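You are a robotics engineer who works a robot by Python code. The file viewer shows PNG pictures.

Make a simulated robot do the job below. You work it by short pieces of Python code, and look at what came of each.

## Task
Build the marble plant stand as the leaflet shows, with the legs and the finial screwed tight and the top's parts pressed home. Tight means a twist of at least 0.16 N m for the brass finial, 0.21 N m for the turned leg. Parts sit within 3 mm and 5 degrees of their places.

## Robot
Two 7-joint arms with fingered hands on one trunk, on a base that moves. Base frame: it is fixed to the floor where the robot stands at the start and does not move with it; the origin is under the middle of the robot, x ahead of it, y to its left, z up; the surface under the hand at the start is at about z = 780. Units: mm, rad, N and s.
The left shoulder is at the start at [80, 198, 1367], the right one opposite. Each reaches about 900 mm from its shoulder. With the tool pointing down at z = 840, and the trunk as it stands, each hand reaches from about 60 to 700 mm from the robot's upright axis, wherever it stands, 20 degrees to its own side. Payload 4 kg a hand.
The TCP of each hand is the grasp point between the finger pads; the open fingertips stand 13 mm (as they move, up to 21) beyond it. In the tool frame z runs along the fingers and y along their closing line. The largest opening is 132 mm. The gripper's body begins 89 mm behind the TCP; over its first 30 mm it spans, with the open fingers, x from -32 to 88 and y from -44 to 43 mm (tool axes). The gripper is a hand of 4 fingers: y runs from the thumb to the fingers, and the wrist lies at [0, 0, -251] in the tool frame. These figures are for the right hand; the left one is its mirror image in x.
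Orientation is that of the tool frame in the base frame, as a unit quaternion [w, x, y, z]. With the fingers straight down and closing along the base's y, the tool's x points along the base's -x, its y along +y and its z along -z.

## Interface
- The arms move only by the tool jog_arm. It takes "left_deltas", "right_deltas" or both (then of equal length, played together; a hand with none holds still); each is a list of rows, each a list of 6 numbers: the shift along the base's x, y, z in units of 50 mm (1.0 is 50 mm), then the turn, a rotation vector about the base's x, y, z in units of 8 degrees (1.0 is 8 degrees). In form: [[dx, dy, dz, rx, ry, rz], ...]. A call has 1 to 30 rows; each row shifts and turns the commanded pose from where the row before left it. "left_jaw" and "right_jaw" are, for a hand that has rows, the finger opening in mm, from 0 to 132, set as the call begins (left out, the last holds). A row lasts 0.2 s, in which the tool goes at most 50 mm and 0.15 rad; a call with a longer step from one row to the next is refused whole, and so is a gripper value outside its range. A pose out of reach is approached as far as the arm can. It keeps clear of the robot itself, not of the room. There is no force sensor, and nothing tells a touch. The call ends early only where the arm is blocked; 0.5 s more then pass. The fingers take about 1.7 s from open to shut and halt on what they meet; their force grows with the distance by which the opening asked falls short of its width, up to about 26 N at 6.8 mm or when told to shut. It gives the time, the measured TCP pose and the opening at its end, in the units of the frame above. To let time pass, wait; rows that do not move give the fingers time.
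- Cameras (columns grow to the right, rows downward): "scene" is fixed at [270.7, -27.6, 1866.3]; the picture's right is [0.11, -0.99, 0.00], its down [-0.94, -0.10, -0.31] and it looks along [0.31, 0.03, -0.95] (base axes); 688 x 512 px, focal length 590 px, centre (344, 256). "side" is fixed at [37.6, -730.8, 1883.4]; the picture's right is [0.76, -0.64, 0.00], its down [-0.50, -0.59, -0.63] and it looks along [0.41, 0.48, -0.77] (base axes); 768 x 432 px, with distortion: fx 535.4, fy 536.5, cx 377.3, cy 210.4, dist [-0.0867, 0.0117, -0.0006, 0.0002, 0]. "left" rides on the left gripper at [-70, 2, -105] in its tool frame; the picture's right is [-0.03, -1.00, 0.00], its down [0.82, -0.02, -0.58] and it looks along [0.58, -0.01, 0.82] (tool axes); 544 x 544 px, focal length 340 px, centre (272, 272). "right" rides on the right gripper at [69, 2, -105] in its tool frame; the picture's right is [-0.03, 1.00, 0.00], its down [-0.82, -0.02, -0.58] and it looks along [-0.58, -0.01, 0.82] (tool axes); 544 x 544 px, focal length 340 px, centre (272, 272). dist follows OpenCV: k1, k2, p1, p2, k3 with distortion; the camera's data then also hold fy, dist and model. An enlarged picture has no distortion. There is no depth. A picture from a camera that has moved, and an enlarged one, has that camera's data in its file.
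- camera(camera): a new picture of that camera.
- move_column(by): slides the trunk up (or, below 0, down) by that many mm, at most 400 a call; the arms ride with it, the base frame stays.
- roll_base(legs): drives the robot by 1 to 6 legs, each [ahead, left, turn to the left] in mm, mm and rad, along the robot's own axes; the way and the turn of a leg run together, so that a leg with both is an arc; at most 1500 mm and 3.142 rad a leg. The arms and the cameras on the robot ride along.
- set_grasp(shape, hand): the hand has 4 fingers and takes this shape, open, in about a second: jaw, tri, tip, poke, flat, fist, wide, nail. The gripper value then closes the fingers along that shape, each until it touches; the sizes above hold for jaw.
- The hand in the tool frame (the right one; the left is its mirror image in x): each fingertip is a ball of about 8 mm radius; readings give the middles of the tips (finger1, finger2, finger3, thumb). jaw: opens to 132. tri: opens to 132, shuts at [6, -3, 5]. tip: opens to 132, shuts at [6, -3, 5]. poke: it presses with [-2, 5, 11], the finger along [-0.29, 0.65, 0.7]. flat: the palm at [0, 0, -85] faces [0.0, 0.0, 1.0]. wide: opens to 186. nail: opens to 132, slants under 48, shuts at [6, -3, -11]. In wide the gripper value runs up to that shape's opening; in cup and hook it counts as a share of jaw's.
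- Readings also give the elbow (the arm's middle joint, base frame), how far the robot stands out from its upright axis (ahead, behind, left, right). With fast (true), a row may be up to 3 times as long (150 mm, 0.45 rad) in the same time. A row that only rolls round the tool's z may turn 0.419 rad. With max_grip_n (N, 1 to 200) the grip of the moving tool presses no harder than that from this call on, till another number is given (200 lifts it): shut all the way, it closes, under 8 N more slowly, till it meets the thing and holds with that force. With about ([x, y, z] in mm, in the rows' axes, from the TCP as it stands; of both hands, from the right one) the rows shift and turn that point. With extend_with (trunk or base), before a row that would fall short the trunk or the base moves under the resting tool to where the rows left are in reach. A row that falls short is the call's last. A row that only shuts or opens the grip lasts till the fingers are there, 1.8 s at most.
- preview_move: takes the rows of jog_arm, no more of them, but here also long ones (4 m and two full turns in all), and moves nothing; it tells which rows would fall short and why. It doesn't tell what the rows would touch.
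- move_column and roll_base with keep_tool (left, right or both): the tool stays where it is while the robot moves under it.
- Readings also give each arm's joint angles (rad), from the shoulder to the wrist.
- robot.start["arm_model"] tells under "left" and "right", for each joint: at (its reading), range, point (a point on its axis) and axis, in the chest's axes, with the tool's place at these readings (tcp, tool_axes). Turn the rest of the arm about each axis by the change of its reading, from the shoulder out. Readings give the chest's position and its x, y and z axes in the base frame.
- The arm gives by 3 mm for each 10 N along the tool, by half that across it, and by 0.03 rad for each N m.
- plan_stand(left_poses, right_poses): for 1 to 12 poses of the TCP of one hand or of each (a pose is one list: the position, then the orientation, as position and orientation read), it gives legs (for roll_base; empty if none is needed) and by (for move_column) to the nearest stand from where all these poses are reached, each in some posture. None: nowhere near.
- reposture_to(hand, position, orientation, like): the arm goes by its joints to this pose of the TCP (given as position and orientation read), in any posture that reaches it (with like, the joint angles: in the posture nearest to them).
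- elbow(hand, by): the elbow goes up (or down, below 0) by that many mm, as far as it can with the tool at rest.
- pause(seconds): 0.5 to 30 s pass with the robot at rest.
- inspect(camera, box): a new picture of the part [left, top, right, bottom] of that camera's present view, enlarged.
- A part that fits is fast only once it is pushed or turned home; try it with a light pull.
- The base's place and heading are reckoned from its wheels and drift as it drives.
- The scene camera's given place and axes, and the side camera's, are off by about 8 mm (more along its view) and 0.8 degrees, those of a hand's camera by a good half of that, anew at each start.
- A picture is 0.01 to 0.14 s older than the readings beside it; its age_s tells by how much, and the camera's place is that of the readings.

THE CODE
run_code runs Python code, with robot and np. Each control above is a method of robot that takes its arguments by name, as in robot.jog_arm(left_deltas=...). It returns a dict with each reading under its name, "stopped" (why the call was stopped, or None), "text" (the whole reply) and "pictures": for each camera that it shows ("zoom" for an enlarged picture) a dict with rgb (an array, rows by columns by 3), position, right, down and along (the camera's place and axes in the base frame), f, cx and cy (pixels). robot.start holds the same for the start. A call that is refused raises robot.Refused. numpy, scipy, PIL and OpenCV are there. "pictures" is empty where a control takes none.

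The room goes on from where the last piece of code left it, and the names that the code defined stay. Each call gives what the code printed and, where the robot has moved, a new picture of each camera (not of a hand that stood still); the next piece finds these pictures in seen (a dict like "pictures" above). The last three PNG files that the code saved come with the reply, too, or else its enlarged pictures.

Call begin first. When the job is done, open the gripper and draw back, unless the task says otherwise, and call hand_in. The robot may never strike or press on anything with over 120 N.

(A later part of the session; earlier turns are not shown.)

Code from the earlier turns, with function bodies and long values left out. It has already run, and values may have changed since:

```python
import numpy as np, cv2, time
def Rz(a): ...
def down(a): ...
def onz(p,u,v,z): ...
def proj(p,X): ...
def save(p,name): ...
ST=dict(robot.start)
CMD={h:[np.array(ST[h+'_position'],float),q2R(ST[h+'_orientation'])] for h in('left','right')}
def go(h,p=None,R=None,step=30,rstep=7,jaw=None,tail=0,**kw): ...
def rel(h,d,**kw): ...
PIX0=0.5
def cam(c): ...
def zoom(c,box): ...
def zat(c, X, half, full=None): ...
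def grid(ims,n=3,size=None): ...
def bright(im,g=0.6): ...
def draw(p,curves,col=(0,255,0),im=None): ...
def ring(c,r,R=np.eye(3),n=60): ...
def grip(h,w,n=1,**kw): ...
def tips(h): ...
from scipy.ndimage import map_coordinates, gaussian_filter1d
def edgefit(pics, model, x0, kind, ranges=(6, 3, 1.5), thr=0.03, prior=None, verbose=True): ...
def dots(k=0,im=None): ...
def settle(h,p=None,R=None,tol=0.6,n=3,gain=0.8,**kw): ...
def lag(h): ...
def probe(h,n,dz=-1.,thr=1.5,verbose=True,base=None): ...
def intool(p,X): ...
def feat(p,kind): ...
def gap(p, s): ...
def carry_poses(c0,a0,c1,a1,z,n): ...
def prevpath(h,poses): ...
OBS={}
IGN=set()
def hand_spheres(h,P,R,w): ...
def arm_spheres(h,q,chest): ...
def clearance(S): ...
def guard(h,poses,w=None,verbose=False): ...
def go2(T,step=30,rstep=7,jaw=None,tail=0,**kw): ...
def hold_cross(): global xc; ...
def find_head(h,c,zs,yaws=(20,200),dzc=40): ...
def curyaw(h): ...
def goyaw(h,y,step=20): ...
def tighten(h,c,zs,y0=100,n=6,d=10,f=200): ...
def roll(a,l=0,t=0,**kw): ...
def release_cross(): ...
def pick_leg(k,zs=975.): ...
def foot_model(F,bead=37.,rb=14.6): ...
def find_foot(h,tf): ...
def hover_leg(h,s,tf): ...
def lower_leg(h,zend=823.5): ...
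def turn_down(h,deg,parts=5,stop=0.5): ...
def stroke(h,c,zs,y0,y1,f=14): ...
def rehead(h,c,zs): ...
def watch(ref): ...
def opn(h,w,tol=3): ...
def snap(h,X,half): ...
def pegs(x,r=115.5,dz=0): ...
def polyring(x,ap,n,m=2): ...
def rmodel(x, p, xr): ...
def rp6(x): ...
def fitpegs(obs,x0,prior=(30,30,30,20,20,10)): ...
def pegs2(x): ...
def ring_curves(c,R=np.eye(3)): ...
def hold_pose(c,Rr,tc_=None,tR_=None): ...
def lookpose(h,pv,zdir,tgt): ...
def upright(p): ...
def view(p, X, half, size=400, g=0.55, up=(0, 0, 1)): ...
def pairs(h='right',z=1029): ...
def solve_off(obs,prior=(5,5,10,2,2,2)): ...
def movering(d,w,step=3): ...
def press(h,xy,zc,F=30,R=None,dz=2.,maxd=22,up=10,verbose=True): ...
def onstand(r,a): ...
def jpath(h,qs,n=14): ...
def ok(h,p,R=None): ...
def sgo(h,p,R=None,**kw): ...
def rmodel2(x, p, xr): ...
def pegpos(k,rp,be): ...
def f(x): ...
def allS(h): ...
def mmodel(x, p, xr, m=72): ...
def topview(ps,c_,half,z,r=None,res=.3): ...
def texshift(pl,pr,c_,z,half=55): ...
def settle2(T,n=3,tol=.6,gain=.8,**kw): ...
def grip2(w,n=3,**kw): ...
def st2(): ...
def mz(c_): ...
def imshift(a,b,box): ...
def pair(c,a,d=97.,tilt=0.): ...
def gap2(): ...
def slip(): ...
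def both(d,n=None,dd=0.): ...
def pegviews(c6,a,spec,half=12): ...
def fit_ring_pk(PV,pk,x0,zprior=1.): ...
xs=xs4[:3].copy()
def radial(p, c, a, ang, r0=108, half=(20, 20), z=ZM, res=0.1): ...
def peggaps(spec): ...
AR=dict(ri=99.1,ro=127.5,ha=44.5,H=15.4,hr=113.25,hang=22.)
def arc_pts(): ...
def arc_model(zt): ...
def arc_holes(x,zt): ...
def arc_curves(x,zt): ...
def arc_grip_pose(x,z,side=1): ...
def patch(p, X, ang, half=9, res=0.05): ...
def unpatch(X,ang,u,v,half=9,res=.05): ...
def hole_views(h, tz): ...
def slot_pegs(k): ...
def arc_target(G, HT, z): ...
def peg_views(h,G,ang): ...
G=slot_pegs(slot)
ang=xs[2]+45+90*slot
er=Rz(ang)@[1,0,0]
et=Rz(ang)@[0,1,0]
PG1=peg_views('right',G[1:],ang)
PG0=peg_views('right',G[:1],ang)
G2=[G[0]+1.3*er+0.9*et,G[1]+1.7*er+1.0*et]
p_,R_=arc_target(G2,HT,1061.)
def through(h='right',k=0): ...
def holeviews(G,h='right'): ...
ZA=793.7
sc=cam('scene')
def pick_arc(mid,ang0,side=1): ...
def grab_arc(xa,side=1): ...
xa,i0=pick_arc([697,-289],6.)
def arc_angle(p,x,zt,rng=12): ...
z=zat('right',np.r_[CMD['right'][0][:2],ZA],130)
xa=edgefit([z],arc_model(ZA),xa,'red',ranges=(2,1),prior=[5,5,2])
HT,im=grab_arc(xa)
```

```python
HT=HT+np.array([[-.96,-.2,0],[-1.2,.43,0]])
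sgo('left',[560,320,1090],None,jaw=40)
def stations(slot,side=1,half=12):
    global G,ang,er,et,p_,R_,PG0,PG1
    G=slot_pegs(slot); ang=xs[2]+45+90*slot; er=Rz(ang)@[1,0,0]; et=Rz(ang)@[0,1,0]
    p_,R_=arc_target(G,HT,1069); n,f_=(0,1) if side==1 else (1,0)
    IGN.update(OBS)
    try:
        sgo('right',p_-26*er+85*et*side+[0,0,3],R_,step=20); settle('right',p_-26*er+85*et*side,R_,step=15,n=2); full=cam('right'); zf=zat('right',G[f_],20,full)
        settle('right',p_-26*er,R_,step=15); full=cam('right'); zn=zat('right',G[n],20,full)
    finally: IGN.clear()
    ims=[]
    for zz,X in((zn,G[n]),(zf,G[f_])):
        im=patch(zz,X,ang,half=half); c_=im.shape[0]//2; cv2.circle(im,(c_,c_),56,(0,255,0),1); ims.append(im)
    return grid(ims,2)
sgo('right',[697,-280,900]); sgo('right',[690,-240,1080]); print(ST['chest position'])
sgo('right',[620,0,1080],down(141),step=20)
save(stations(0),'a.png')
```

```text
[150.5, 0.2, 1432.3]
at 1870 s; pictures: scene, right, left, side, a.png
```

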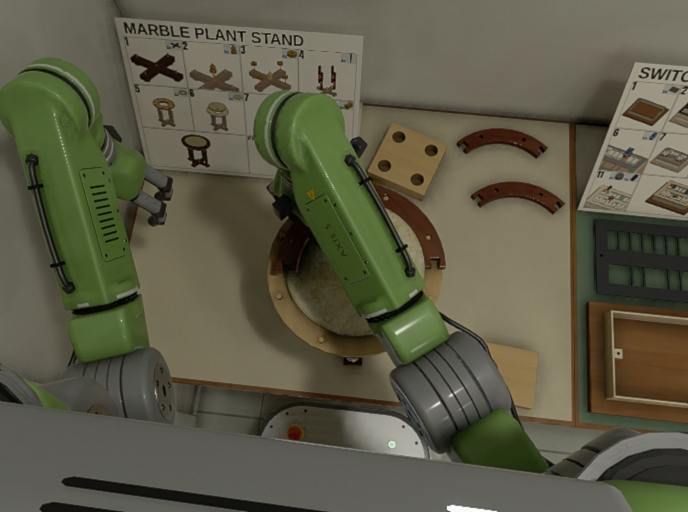

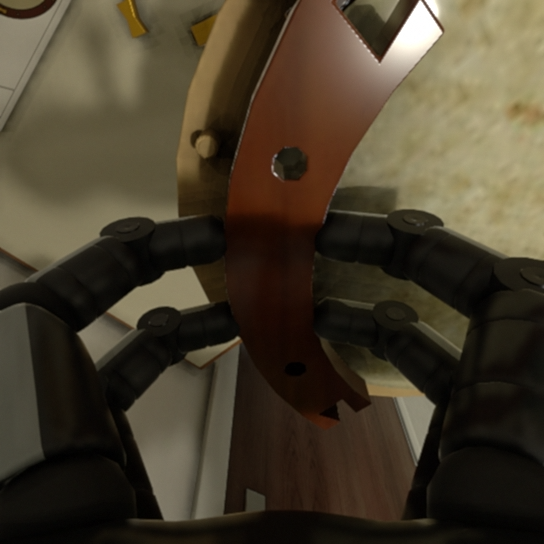

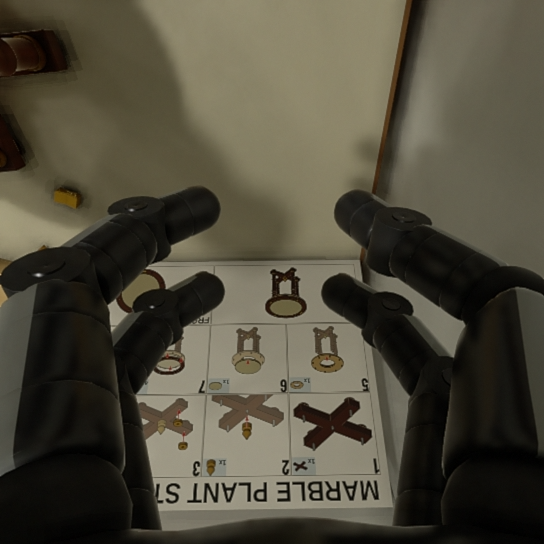

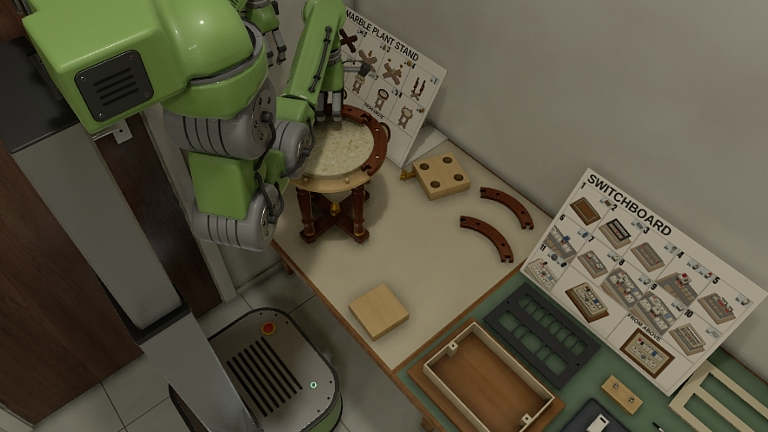

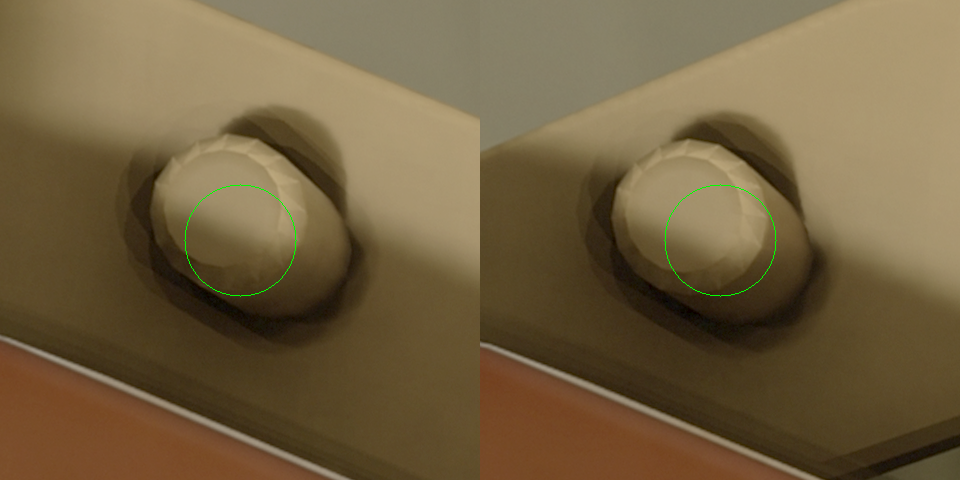

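```python
def hover_arc(near,far,side=1,z=1059.):
    global G2,p_,R_
    n,f_=(0,1) if side==1 else (1,0)
    G2=[None,None]; G2[n]=G[n]+near[0]*er+near[1]*et; G2[f_]=G[f_]+far[0]*er+far[1]*et
    p_,R_=arc_target(G2,HT,z)
    IGN.update(OBS)
    try: go('right',np.r_[p_[:2],1068],R_,step=10); settle('right',p_,R_,step=3)
    finally: IGN.clear()
    print(lag('right')); return through(k=n)
save(hover_arc((1.4,.6),(1.2,.6)),'a.png')
```

```text
[-0.04  0.28 -0.28 -0.19  0.16  0.06]
at 1873 s; pictures: scene, right, side, a.png
```

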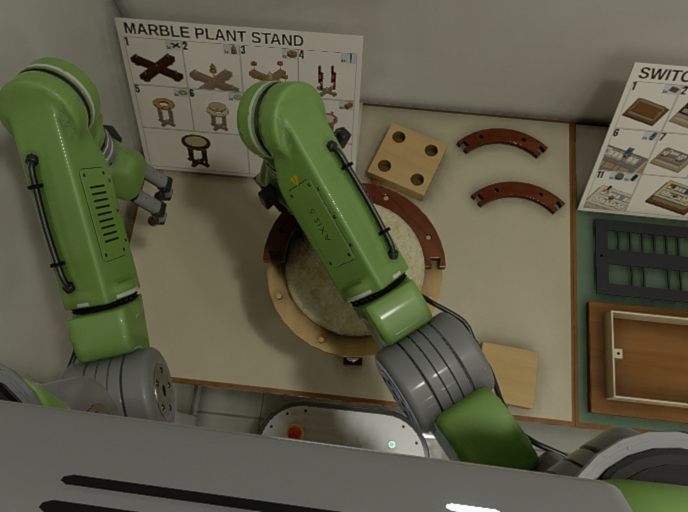

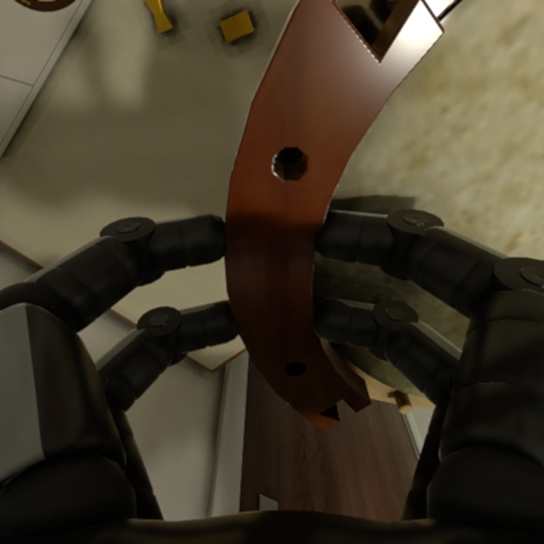

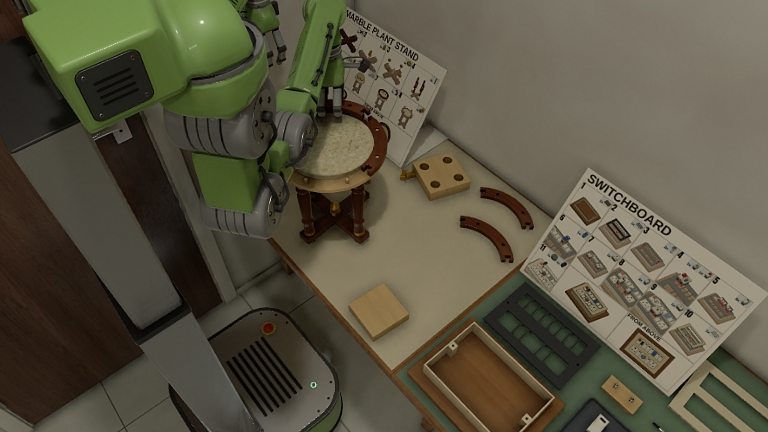

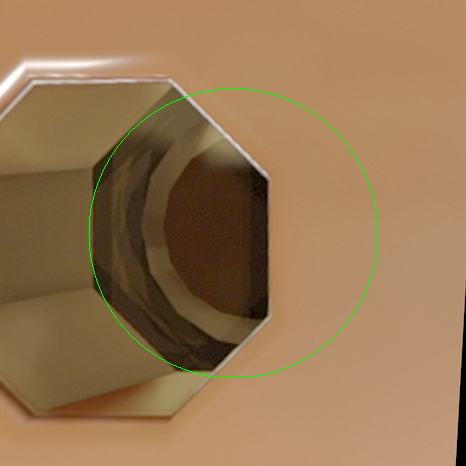

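```python
def lower_arc(n=0,steps=14,first=2.):
    zr=zoom('right',[132,130,412,410]); L=[]; ims=[]; b=None
    for i in range(steps):
        rel('right',[0,0,-first if i==0 else -1]); l=lag('right'); L.append(np.r_[CMD['right'][0][2]+l[2],l]); ims.append(through(k=n))
        if i==1: b=max(0,min(L[0][3],L[1][3]))
        if i>1 and l[2]-b>2.6: break
    print(np.array(L)); sel=np.unique(np.linspace(0,len(ims)-1,5).round().astype(int))
    save(grid([ims[i] for i in sel],5,size=300),'a.png'); save(grid([bright(zr),bright(zoom('right',[132,130,412,410]))],2),'b.png')
rel('right',0.5*et); lower_arc()
```

```text
[[1057.12    0.17    0.47    0.12   -0.23    0.16    0.09]
 [1055.33    0.31    0.34   -0.67   -0.19    0.12    0.11]
 [1054.93   -0.78   -0.25   -0.07   -0.24    0.19    0.1 ]
 [1054.44   -0.21    0.82    0.44   -0.17    0.1     0.08]
 [1053.1     0.09    0.22    0.1    -0.23    0.11    0.07]
 [1052.45   -0.66    0.22    0.45   -0.22    0.1     0.09]
 [1053.52   -0.34    1.01    2.52   -0.18    0.09    0.08]
 [1053.06   -0.87    1.23    3.06   -0.22    0.09    0.09]]
at 1877 s; pictures: scene, right, side, a.png, b.png
```

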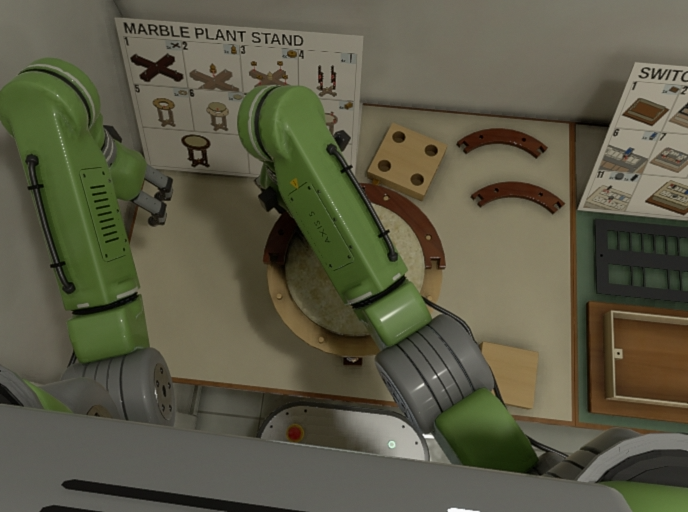

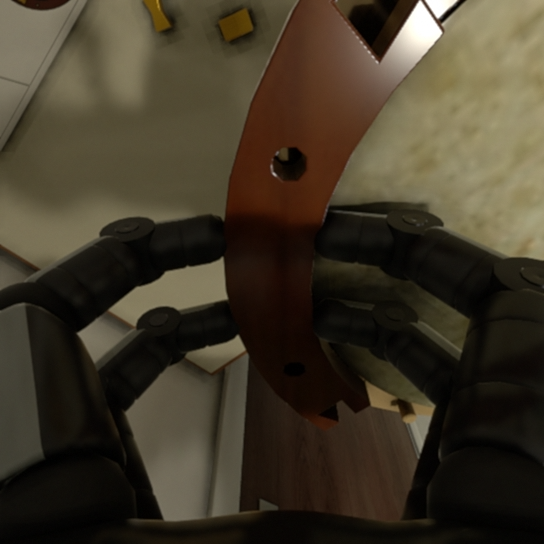

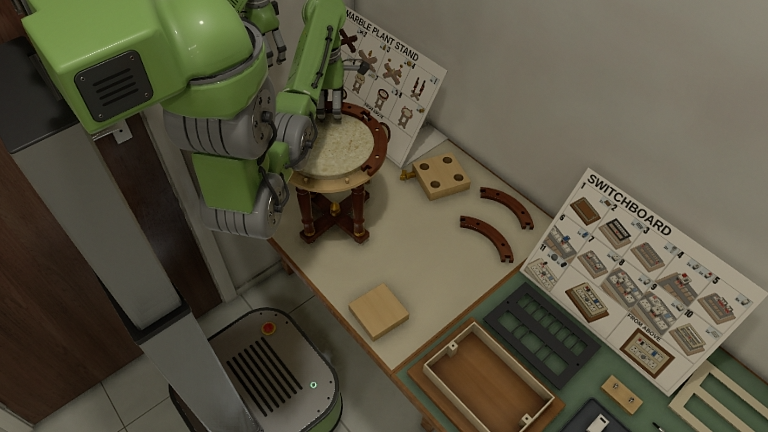

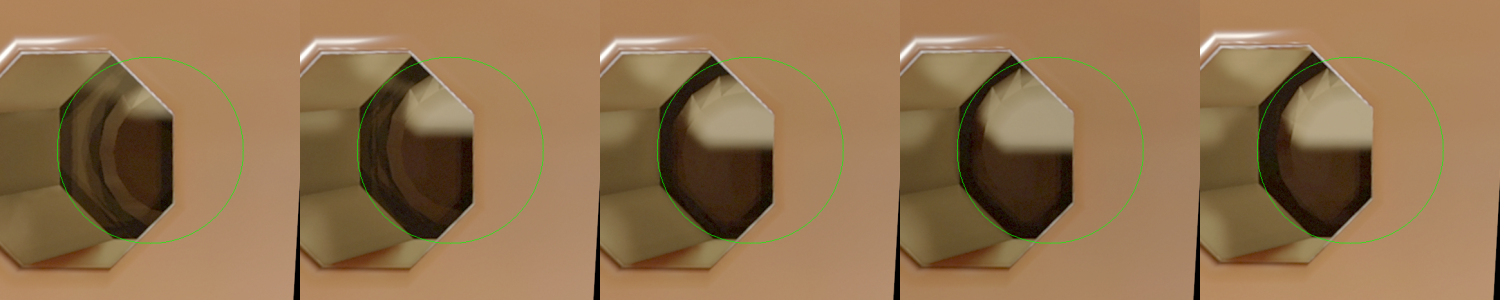

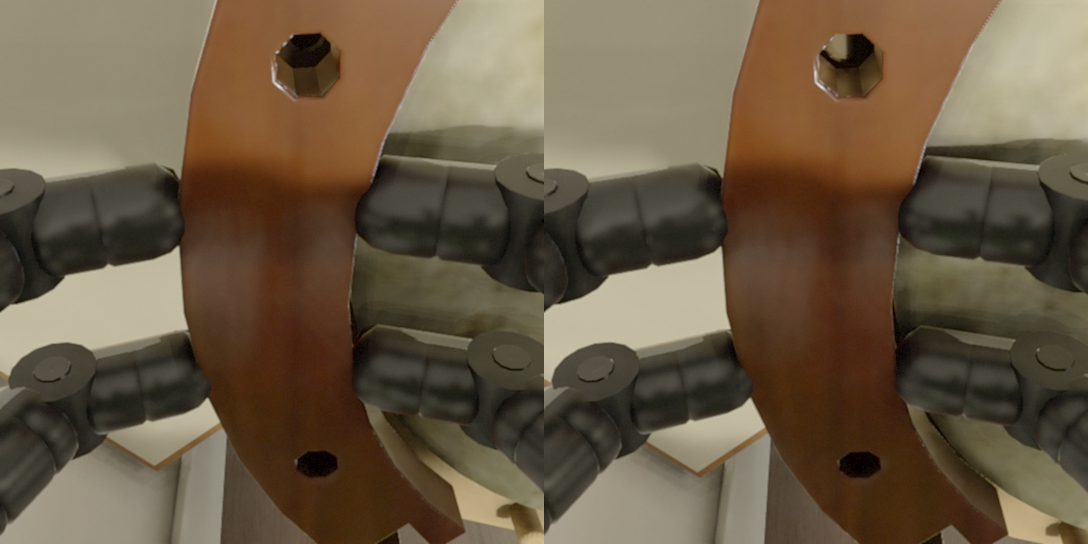

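```python
def release_arc(up=2.2):
    rel('right',[0,0,up]); print(lag('right'))
    grip('right',44,n=3,max_grip_n=200); print(tips('right')[:,1])
    i0=bright(cam('right')); rel('right',[0,0,24],step=5)
    save(grid([i0,grid(holeviews(G2),1,size=272)],2),'a.png')
release_arc()
```

```text
[-0.52  0.62  0.92 -0.27  0.21  0.07]
[ 32.9  31.8 -29.6 -29.4]
at 1881 s; pictures: scene, right, side, a.png
```

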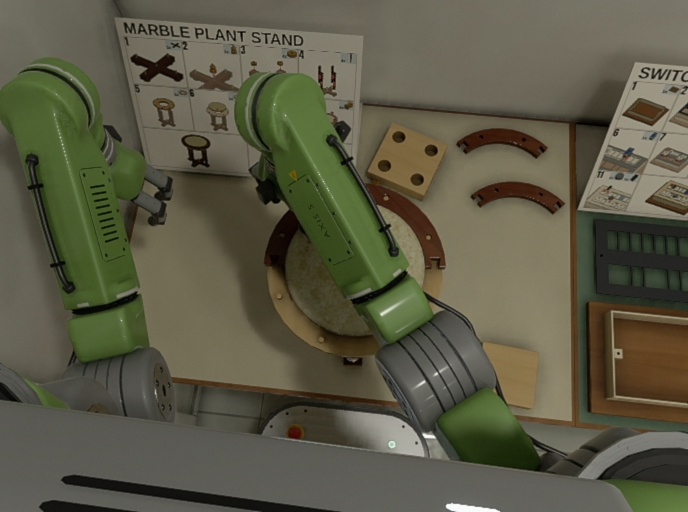

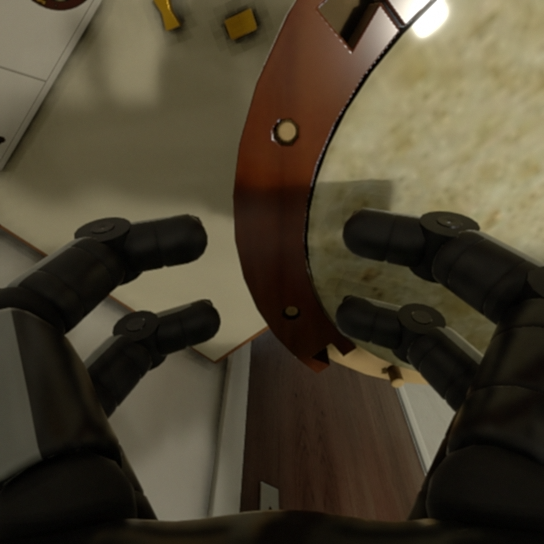

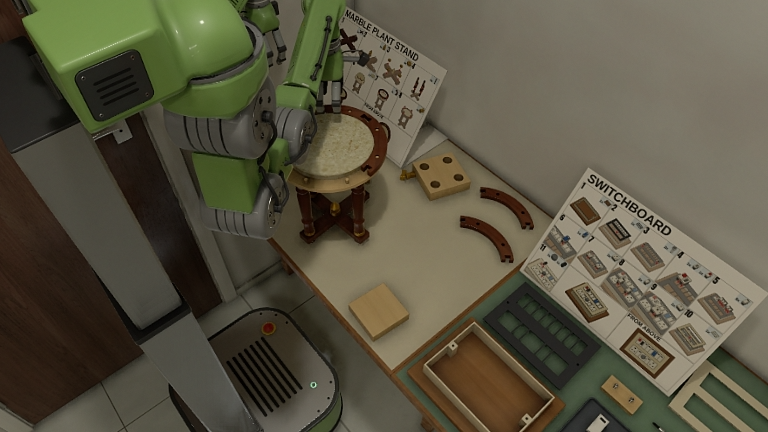

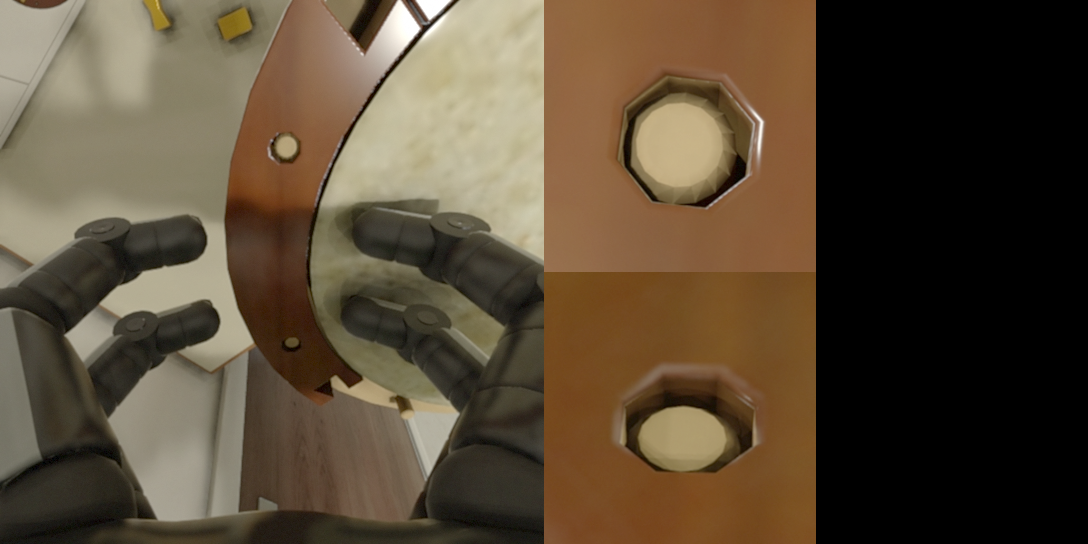

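```python
def press_arc(F=17):
    grip('right',0,n=3,max_grip_n=200)
    pm=(G2[0]+G2[1])/2+6*er
    L=press('right',pm[:2],1054.,F=F,dz=1.5,up=24); grip('right',44,n=2)
press_arc(); i1=holeviews(G2)
sgo('right',[640,-150,1080],down(91)); sgo('right',[690,-280,1020],down(90))
roll(90)
xa,i0=pick_arc([792,-295],-3.)
z=zat('right',np.r_[CMD['right'][0][:2],ZA],130); xa=arc_angle(z,xa,ZA); print(xa)
xa=edgefit([z],arc_model(ZA),xa,'red',ranges=(2,1),prior=[5,5,2]); save(grid([draw(z,arc_curves(xa,ZA),im=dots()),grid(i1,1,size=272)],2),'a.png')
```

```text
z [1057.6 1056.4 1054.8 1053.5 1053.6 1053.5 1053.3 1053.5] 
lag [0.1 0.4 0.3 0.5 2.1 3.5 4.8 6.5] end [ 0.66  0.73  6.54  0.02 -0.21  0.16] tips [  3.8 -11.4   5.4 -11.4  -5.1 -10.3  -5.3 -11.7]
base [233.9, 0.5, 0.019] []
fit [ 681.82 -287.66    1.17] n [47] of 54 med 0.12 inl 0.94
[ 681.82 -287.66    1.37]
fit [ 681.84 -287.89    1.17] n [48] of 54 med 0.16 inl 0.96
at 1904 s; pictures: scene, right, left, side, a.png
```

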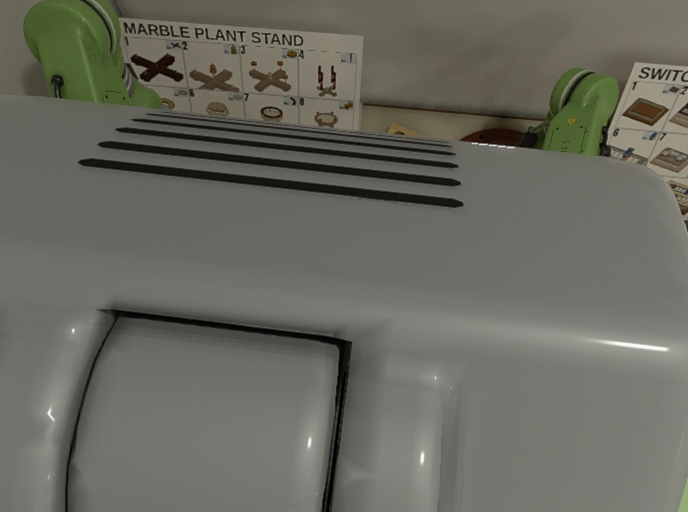

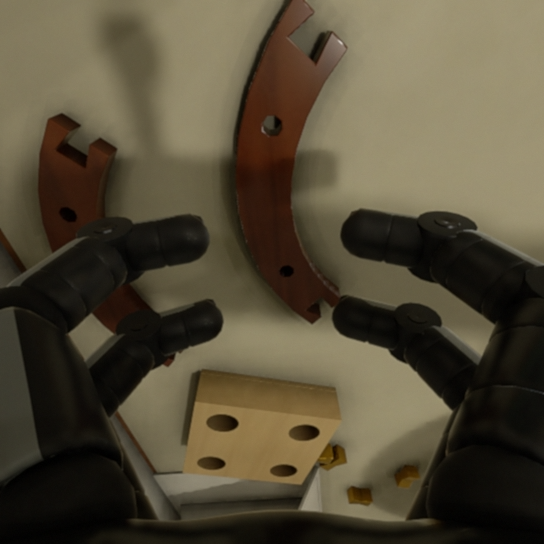

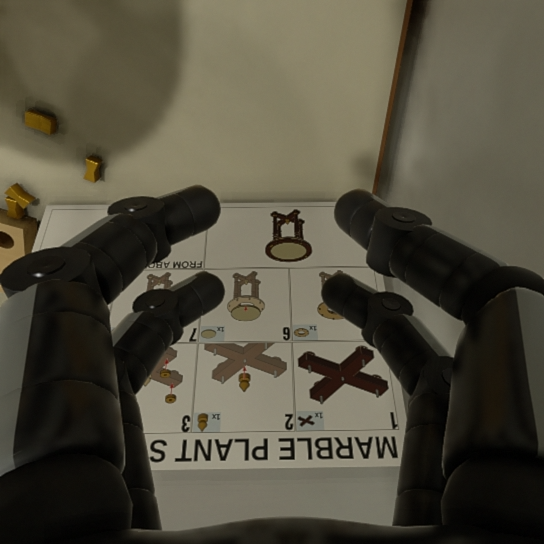

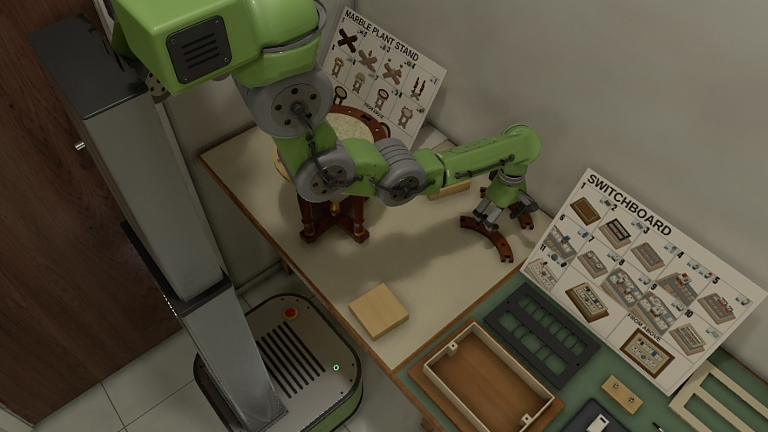

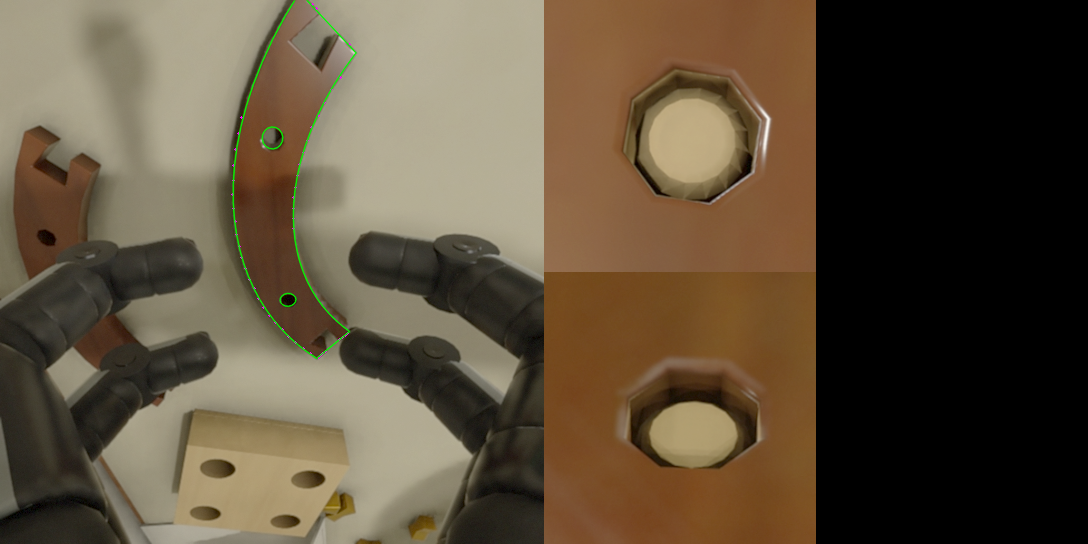

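```python
HT,im=grab_arc(xa); save(im,'a.png')
sgo('right',[795,-280,930]); pw=cam('right'); save(bright(pw),'b.png')
```

```text
fit [ 682.74 -288.95    1.09] n [43] of 54 med 0.10 inl 1.00
probe cmd z 777.0 [-0.2 -0.4 -0.1  0.1  0.6  1.2]
contact TCP z 778.2286043505492
[-0.15  0.19  0.38 -0.1   0.08 -0.07]
26.9 [ 17.   20.  -12.3 -18.3  20.6 -11.  -18.  -21.  -11.3  17.9 -22.2 -11.6] [ 0.09 -0.49 -1.57 -0.09 -0.02 -0.04]
fit [ 683.45 -290.56    1.6    -0.65] n [49] of 54 med 0.12 inl 1.00
[[ 42.76   5.51 -11.08]
 [-42.31   6.33 -11.21]]
at 1918 s; pictures: scene, right, side, a.png, b.png
```

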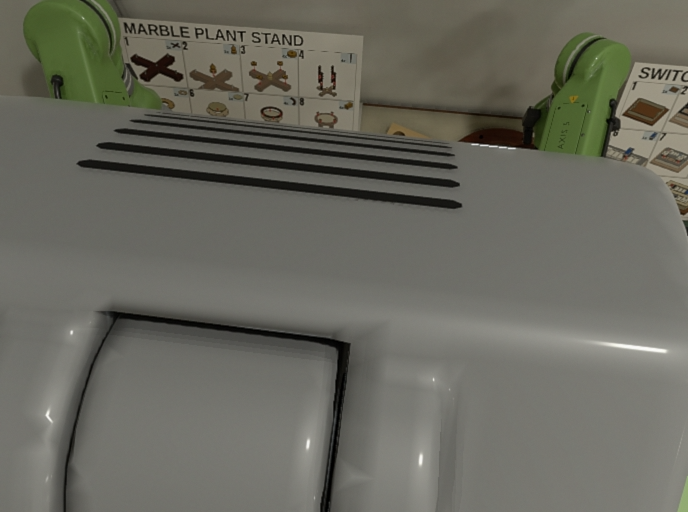

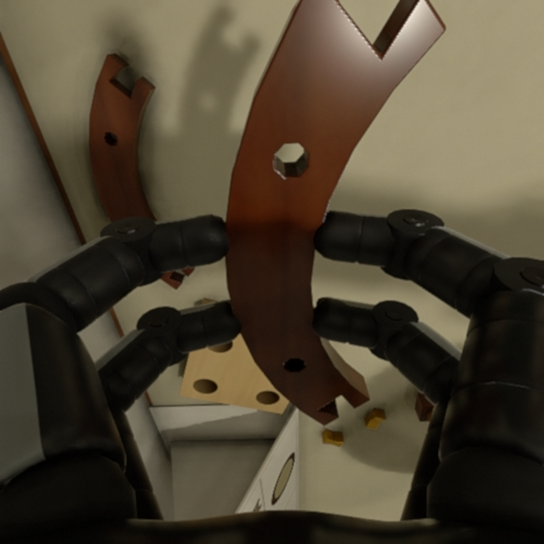

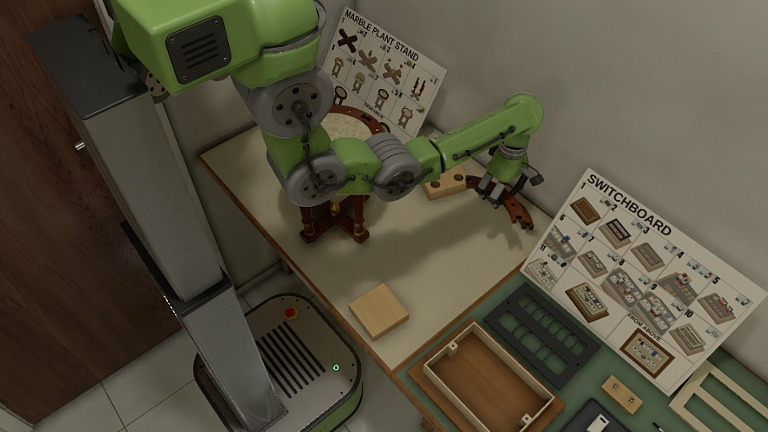

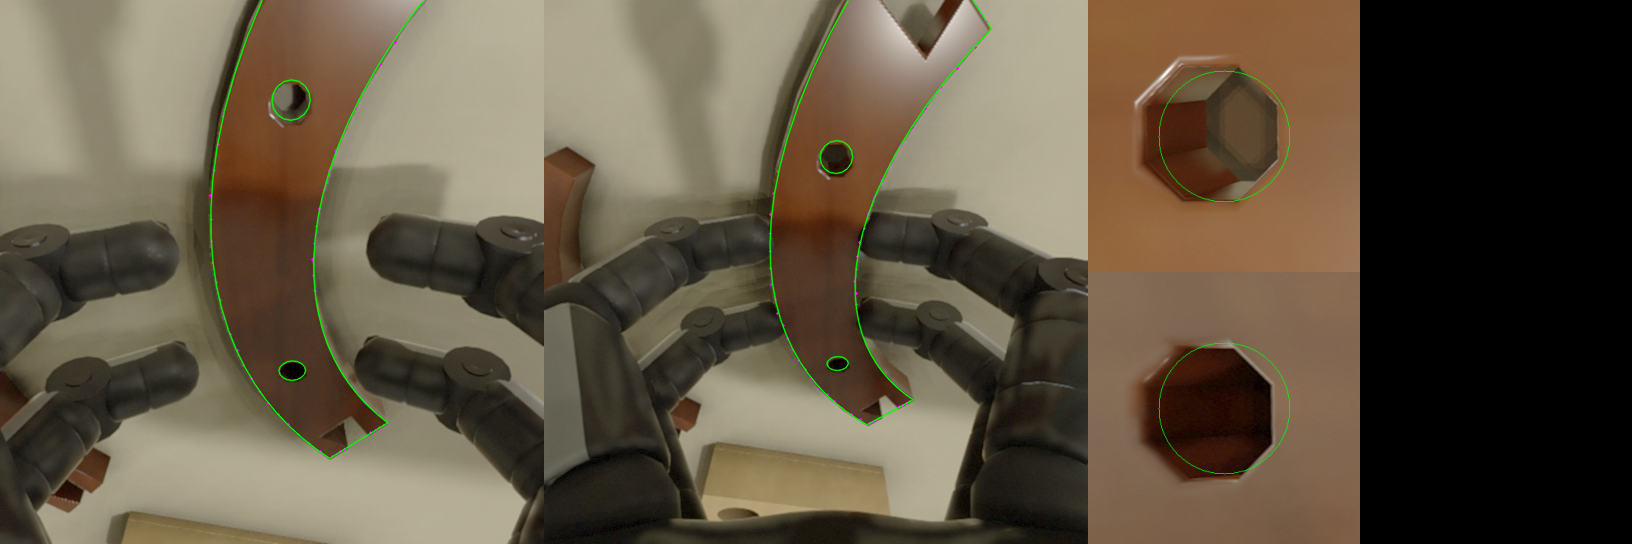

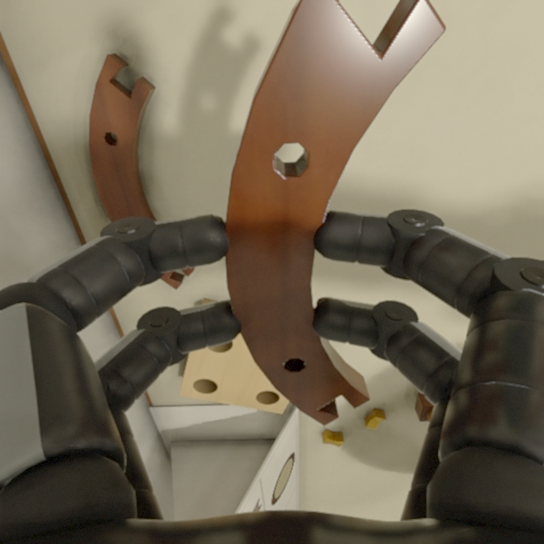

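```python
print([onz(pw,*uv,780) for uv in((0,35),(80,240),(120,333))],onz(pw,115,165,793))
HT=HT+np.array([[-.9,-.2,0],[-1.15,.3,0]])
sgo('right',[780,-290,1075]); roll(-235); print(ST['chest position'])
goyaw('right',20); sgo('right',[540,-200,1080]); goyaw('right',-39)
save(stations(-2),'a.png')
```

```text
[array([ 960.41, -351.73,  780.  ]), array([ 961.09, -206.75,  780.  ]), array([957.72, -93.61, 780.  ])] [ 906.52 -275.02  793.  ]
base [6.3, -2.5, 0.023] []
[6.1, -3.8, 1434.0]
at 1933 s; pictures: scene, right, left, side, a.png
```

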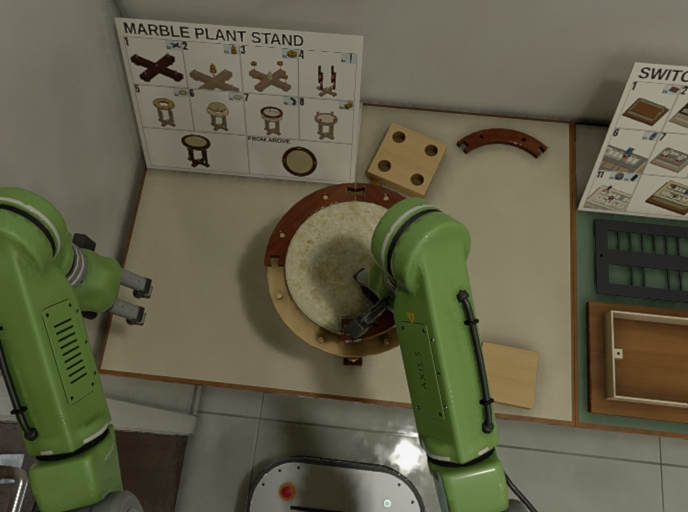

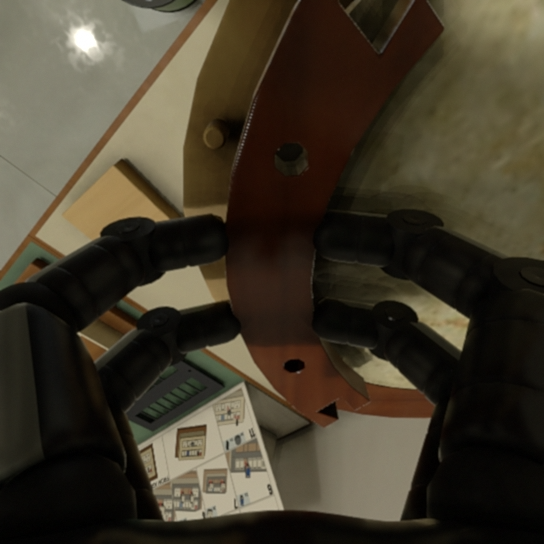

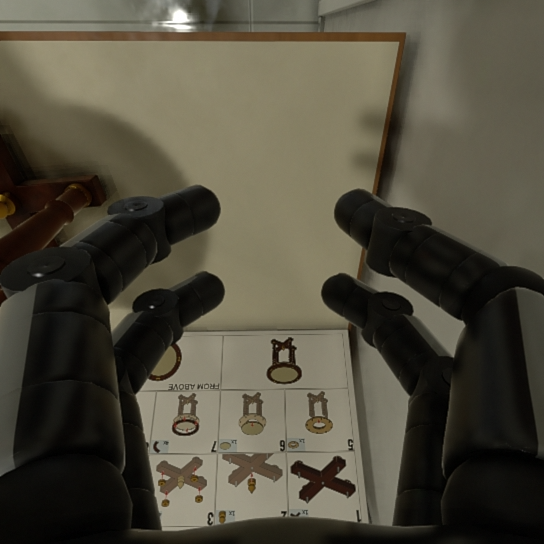

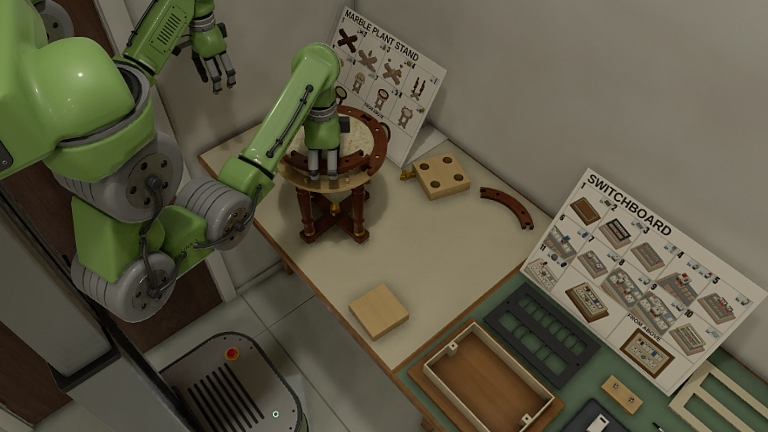

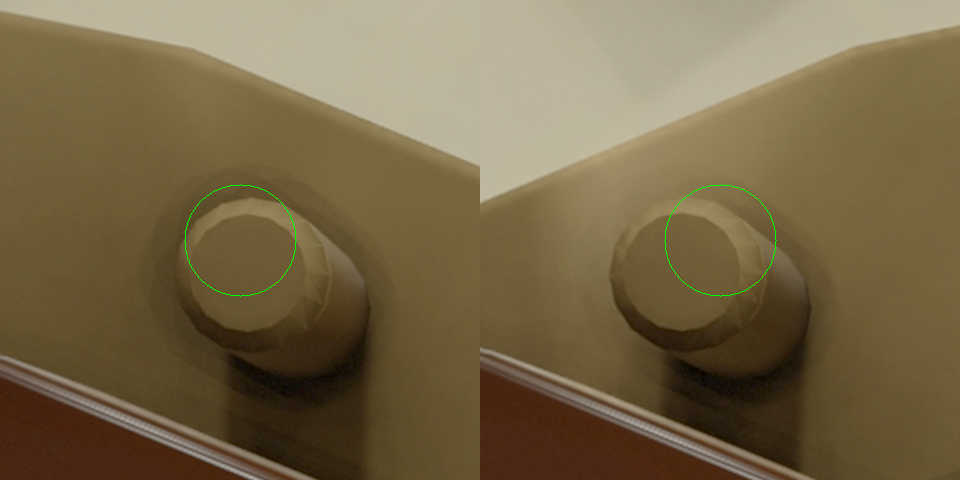

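```python
save(hover_arc((-1.7,.6),(-1.65,.6),z=1058.5),'a.png')
```

```text
[ 0.52 -0.15  0.16  0.05  0.07  0.15]
at 1935 s; pictures: scene, right, side, a.png
```

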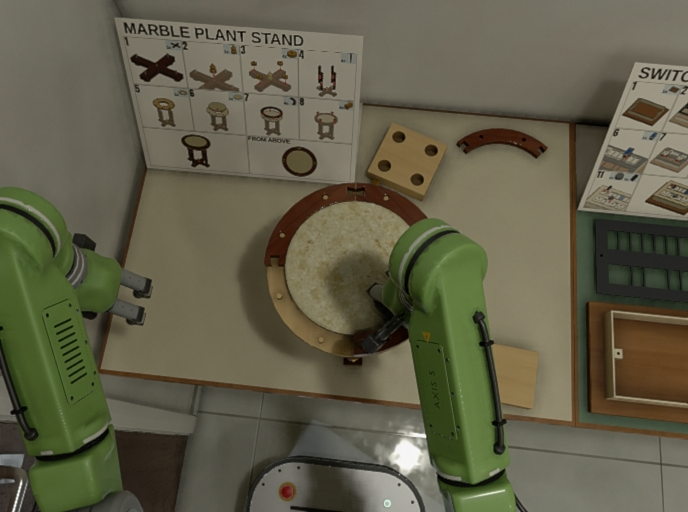

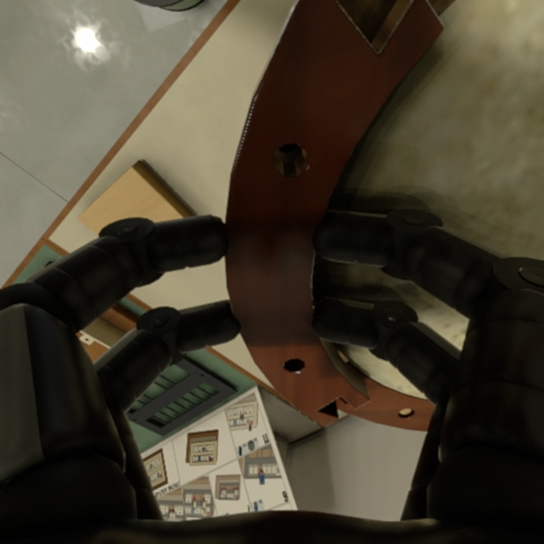

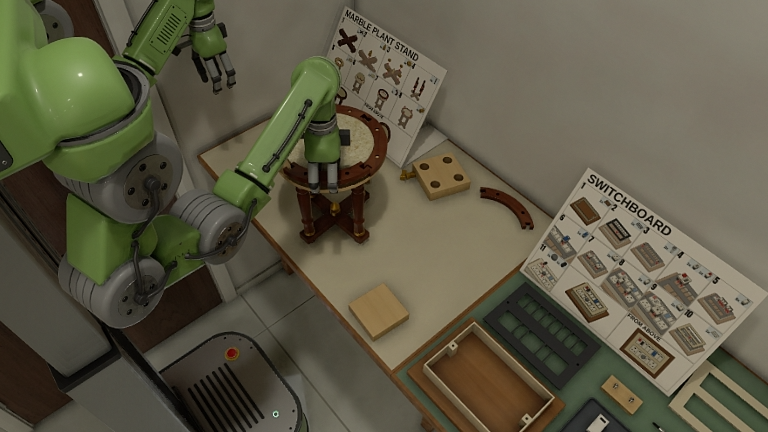

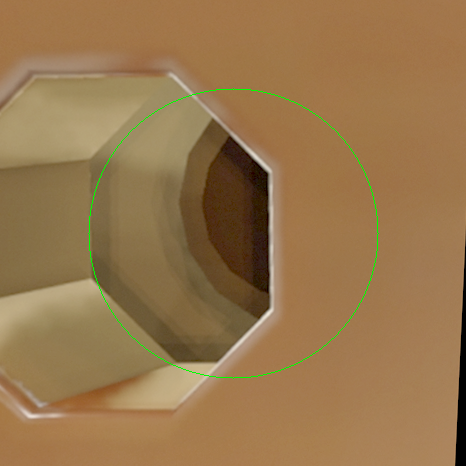

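```python
rel('right',-0.9*et+0.3*er); lower_arc(first=1.)
```

```text
[[1058.36    0.76   -0.84    0.86    0.11    0.06    0.16]
 [1057.19    0.57   -0.23    0.69    0.03    0.06    0.15]
 [1056.5     0.42    0.25    1.      0.03    0.11    0.11]
 [1054.83   -0.02   -0.07    0.33   -0.02    0.11    0.11]
 [1053.76    0.21   -0.66    0.26    0.02    0.04    0.17]
 [1053.05    0.23    0.09    0.55    0.08    0.07    0.09]
 [1053.31    0.45    0.12    1.81    0.13   -0.      0.04]
 [1053.1     0.96    0.31    2.6     0.22   -0.11    0.06]
 [1052.68    0.95   -0.19    3.18    0.32   -0.22    0.05]
 [1052.42    0.52   -0.61    3.92    0.33   -0.24    0.07]]
at 1940 s; pictures: scene, right, side, a.png, b.png
```

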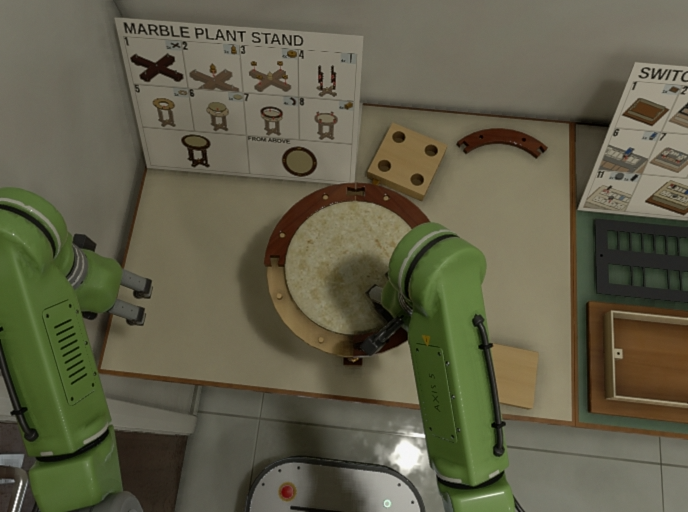

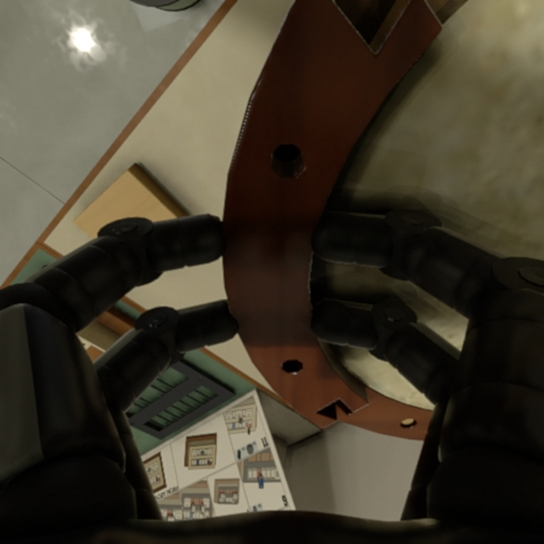

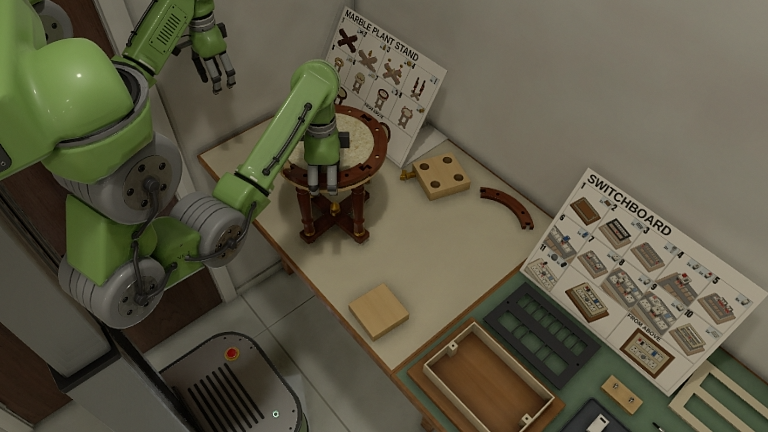

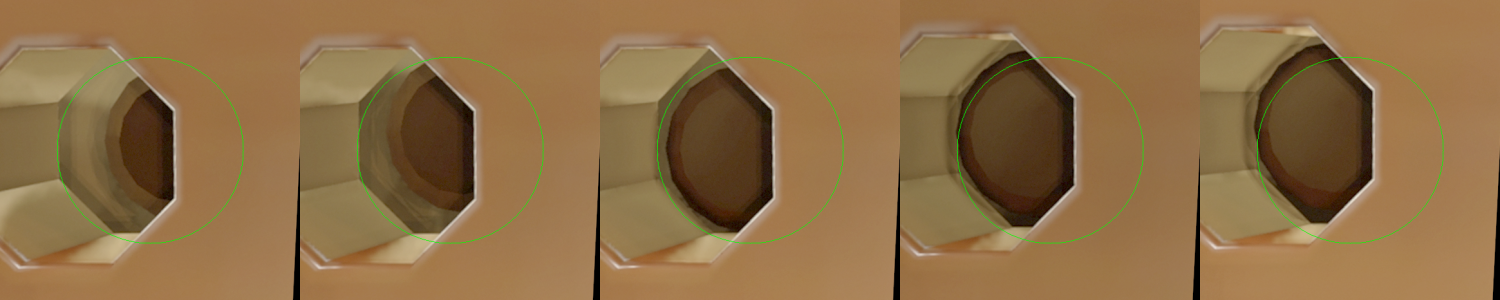

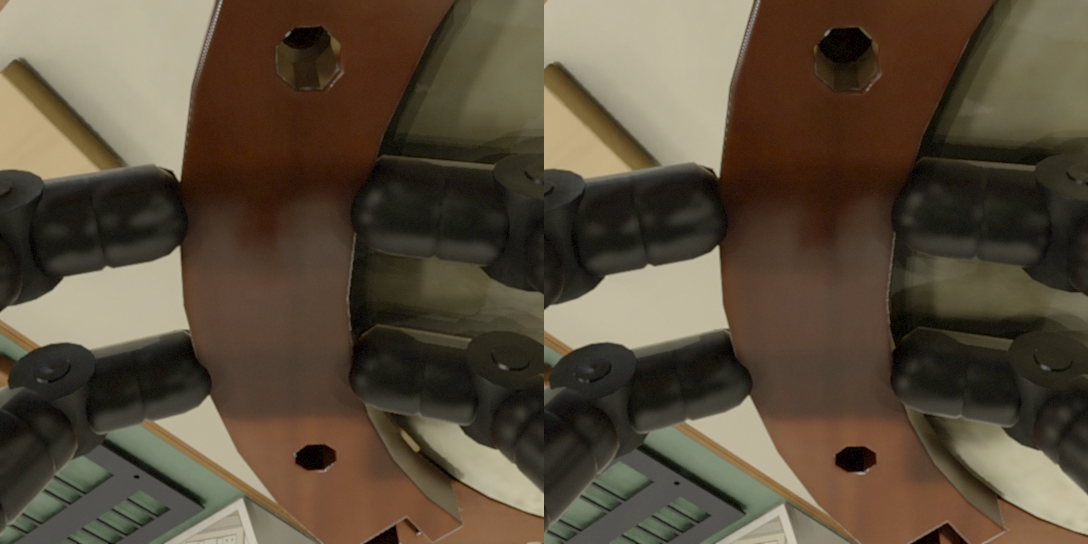

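```python
release_arc(up=3.)
```

```text
[ 0.96 -0.19  1.26  0.23 -0.06  0.18]
[ 33.6  31.7 -29.9 -30.1]
at 1944 s; pictures: scene, right, side, a.png
```

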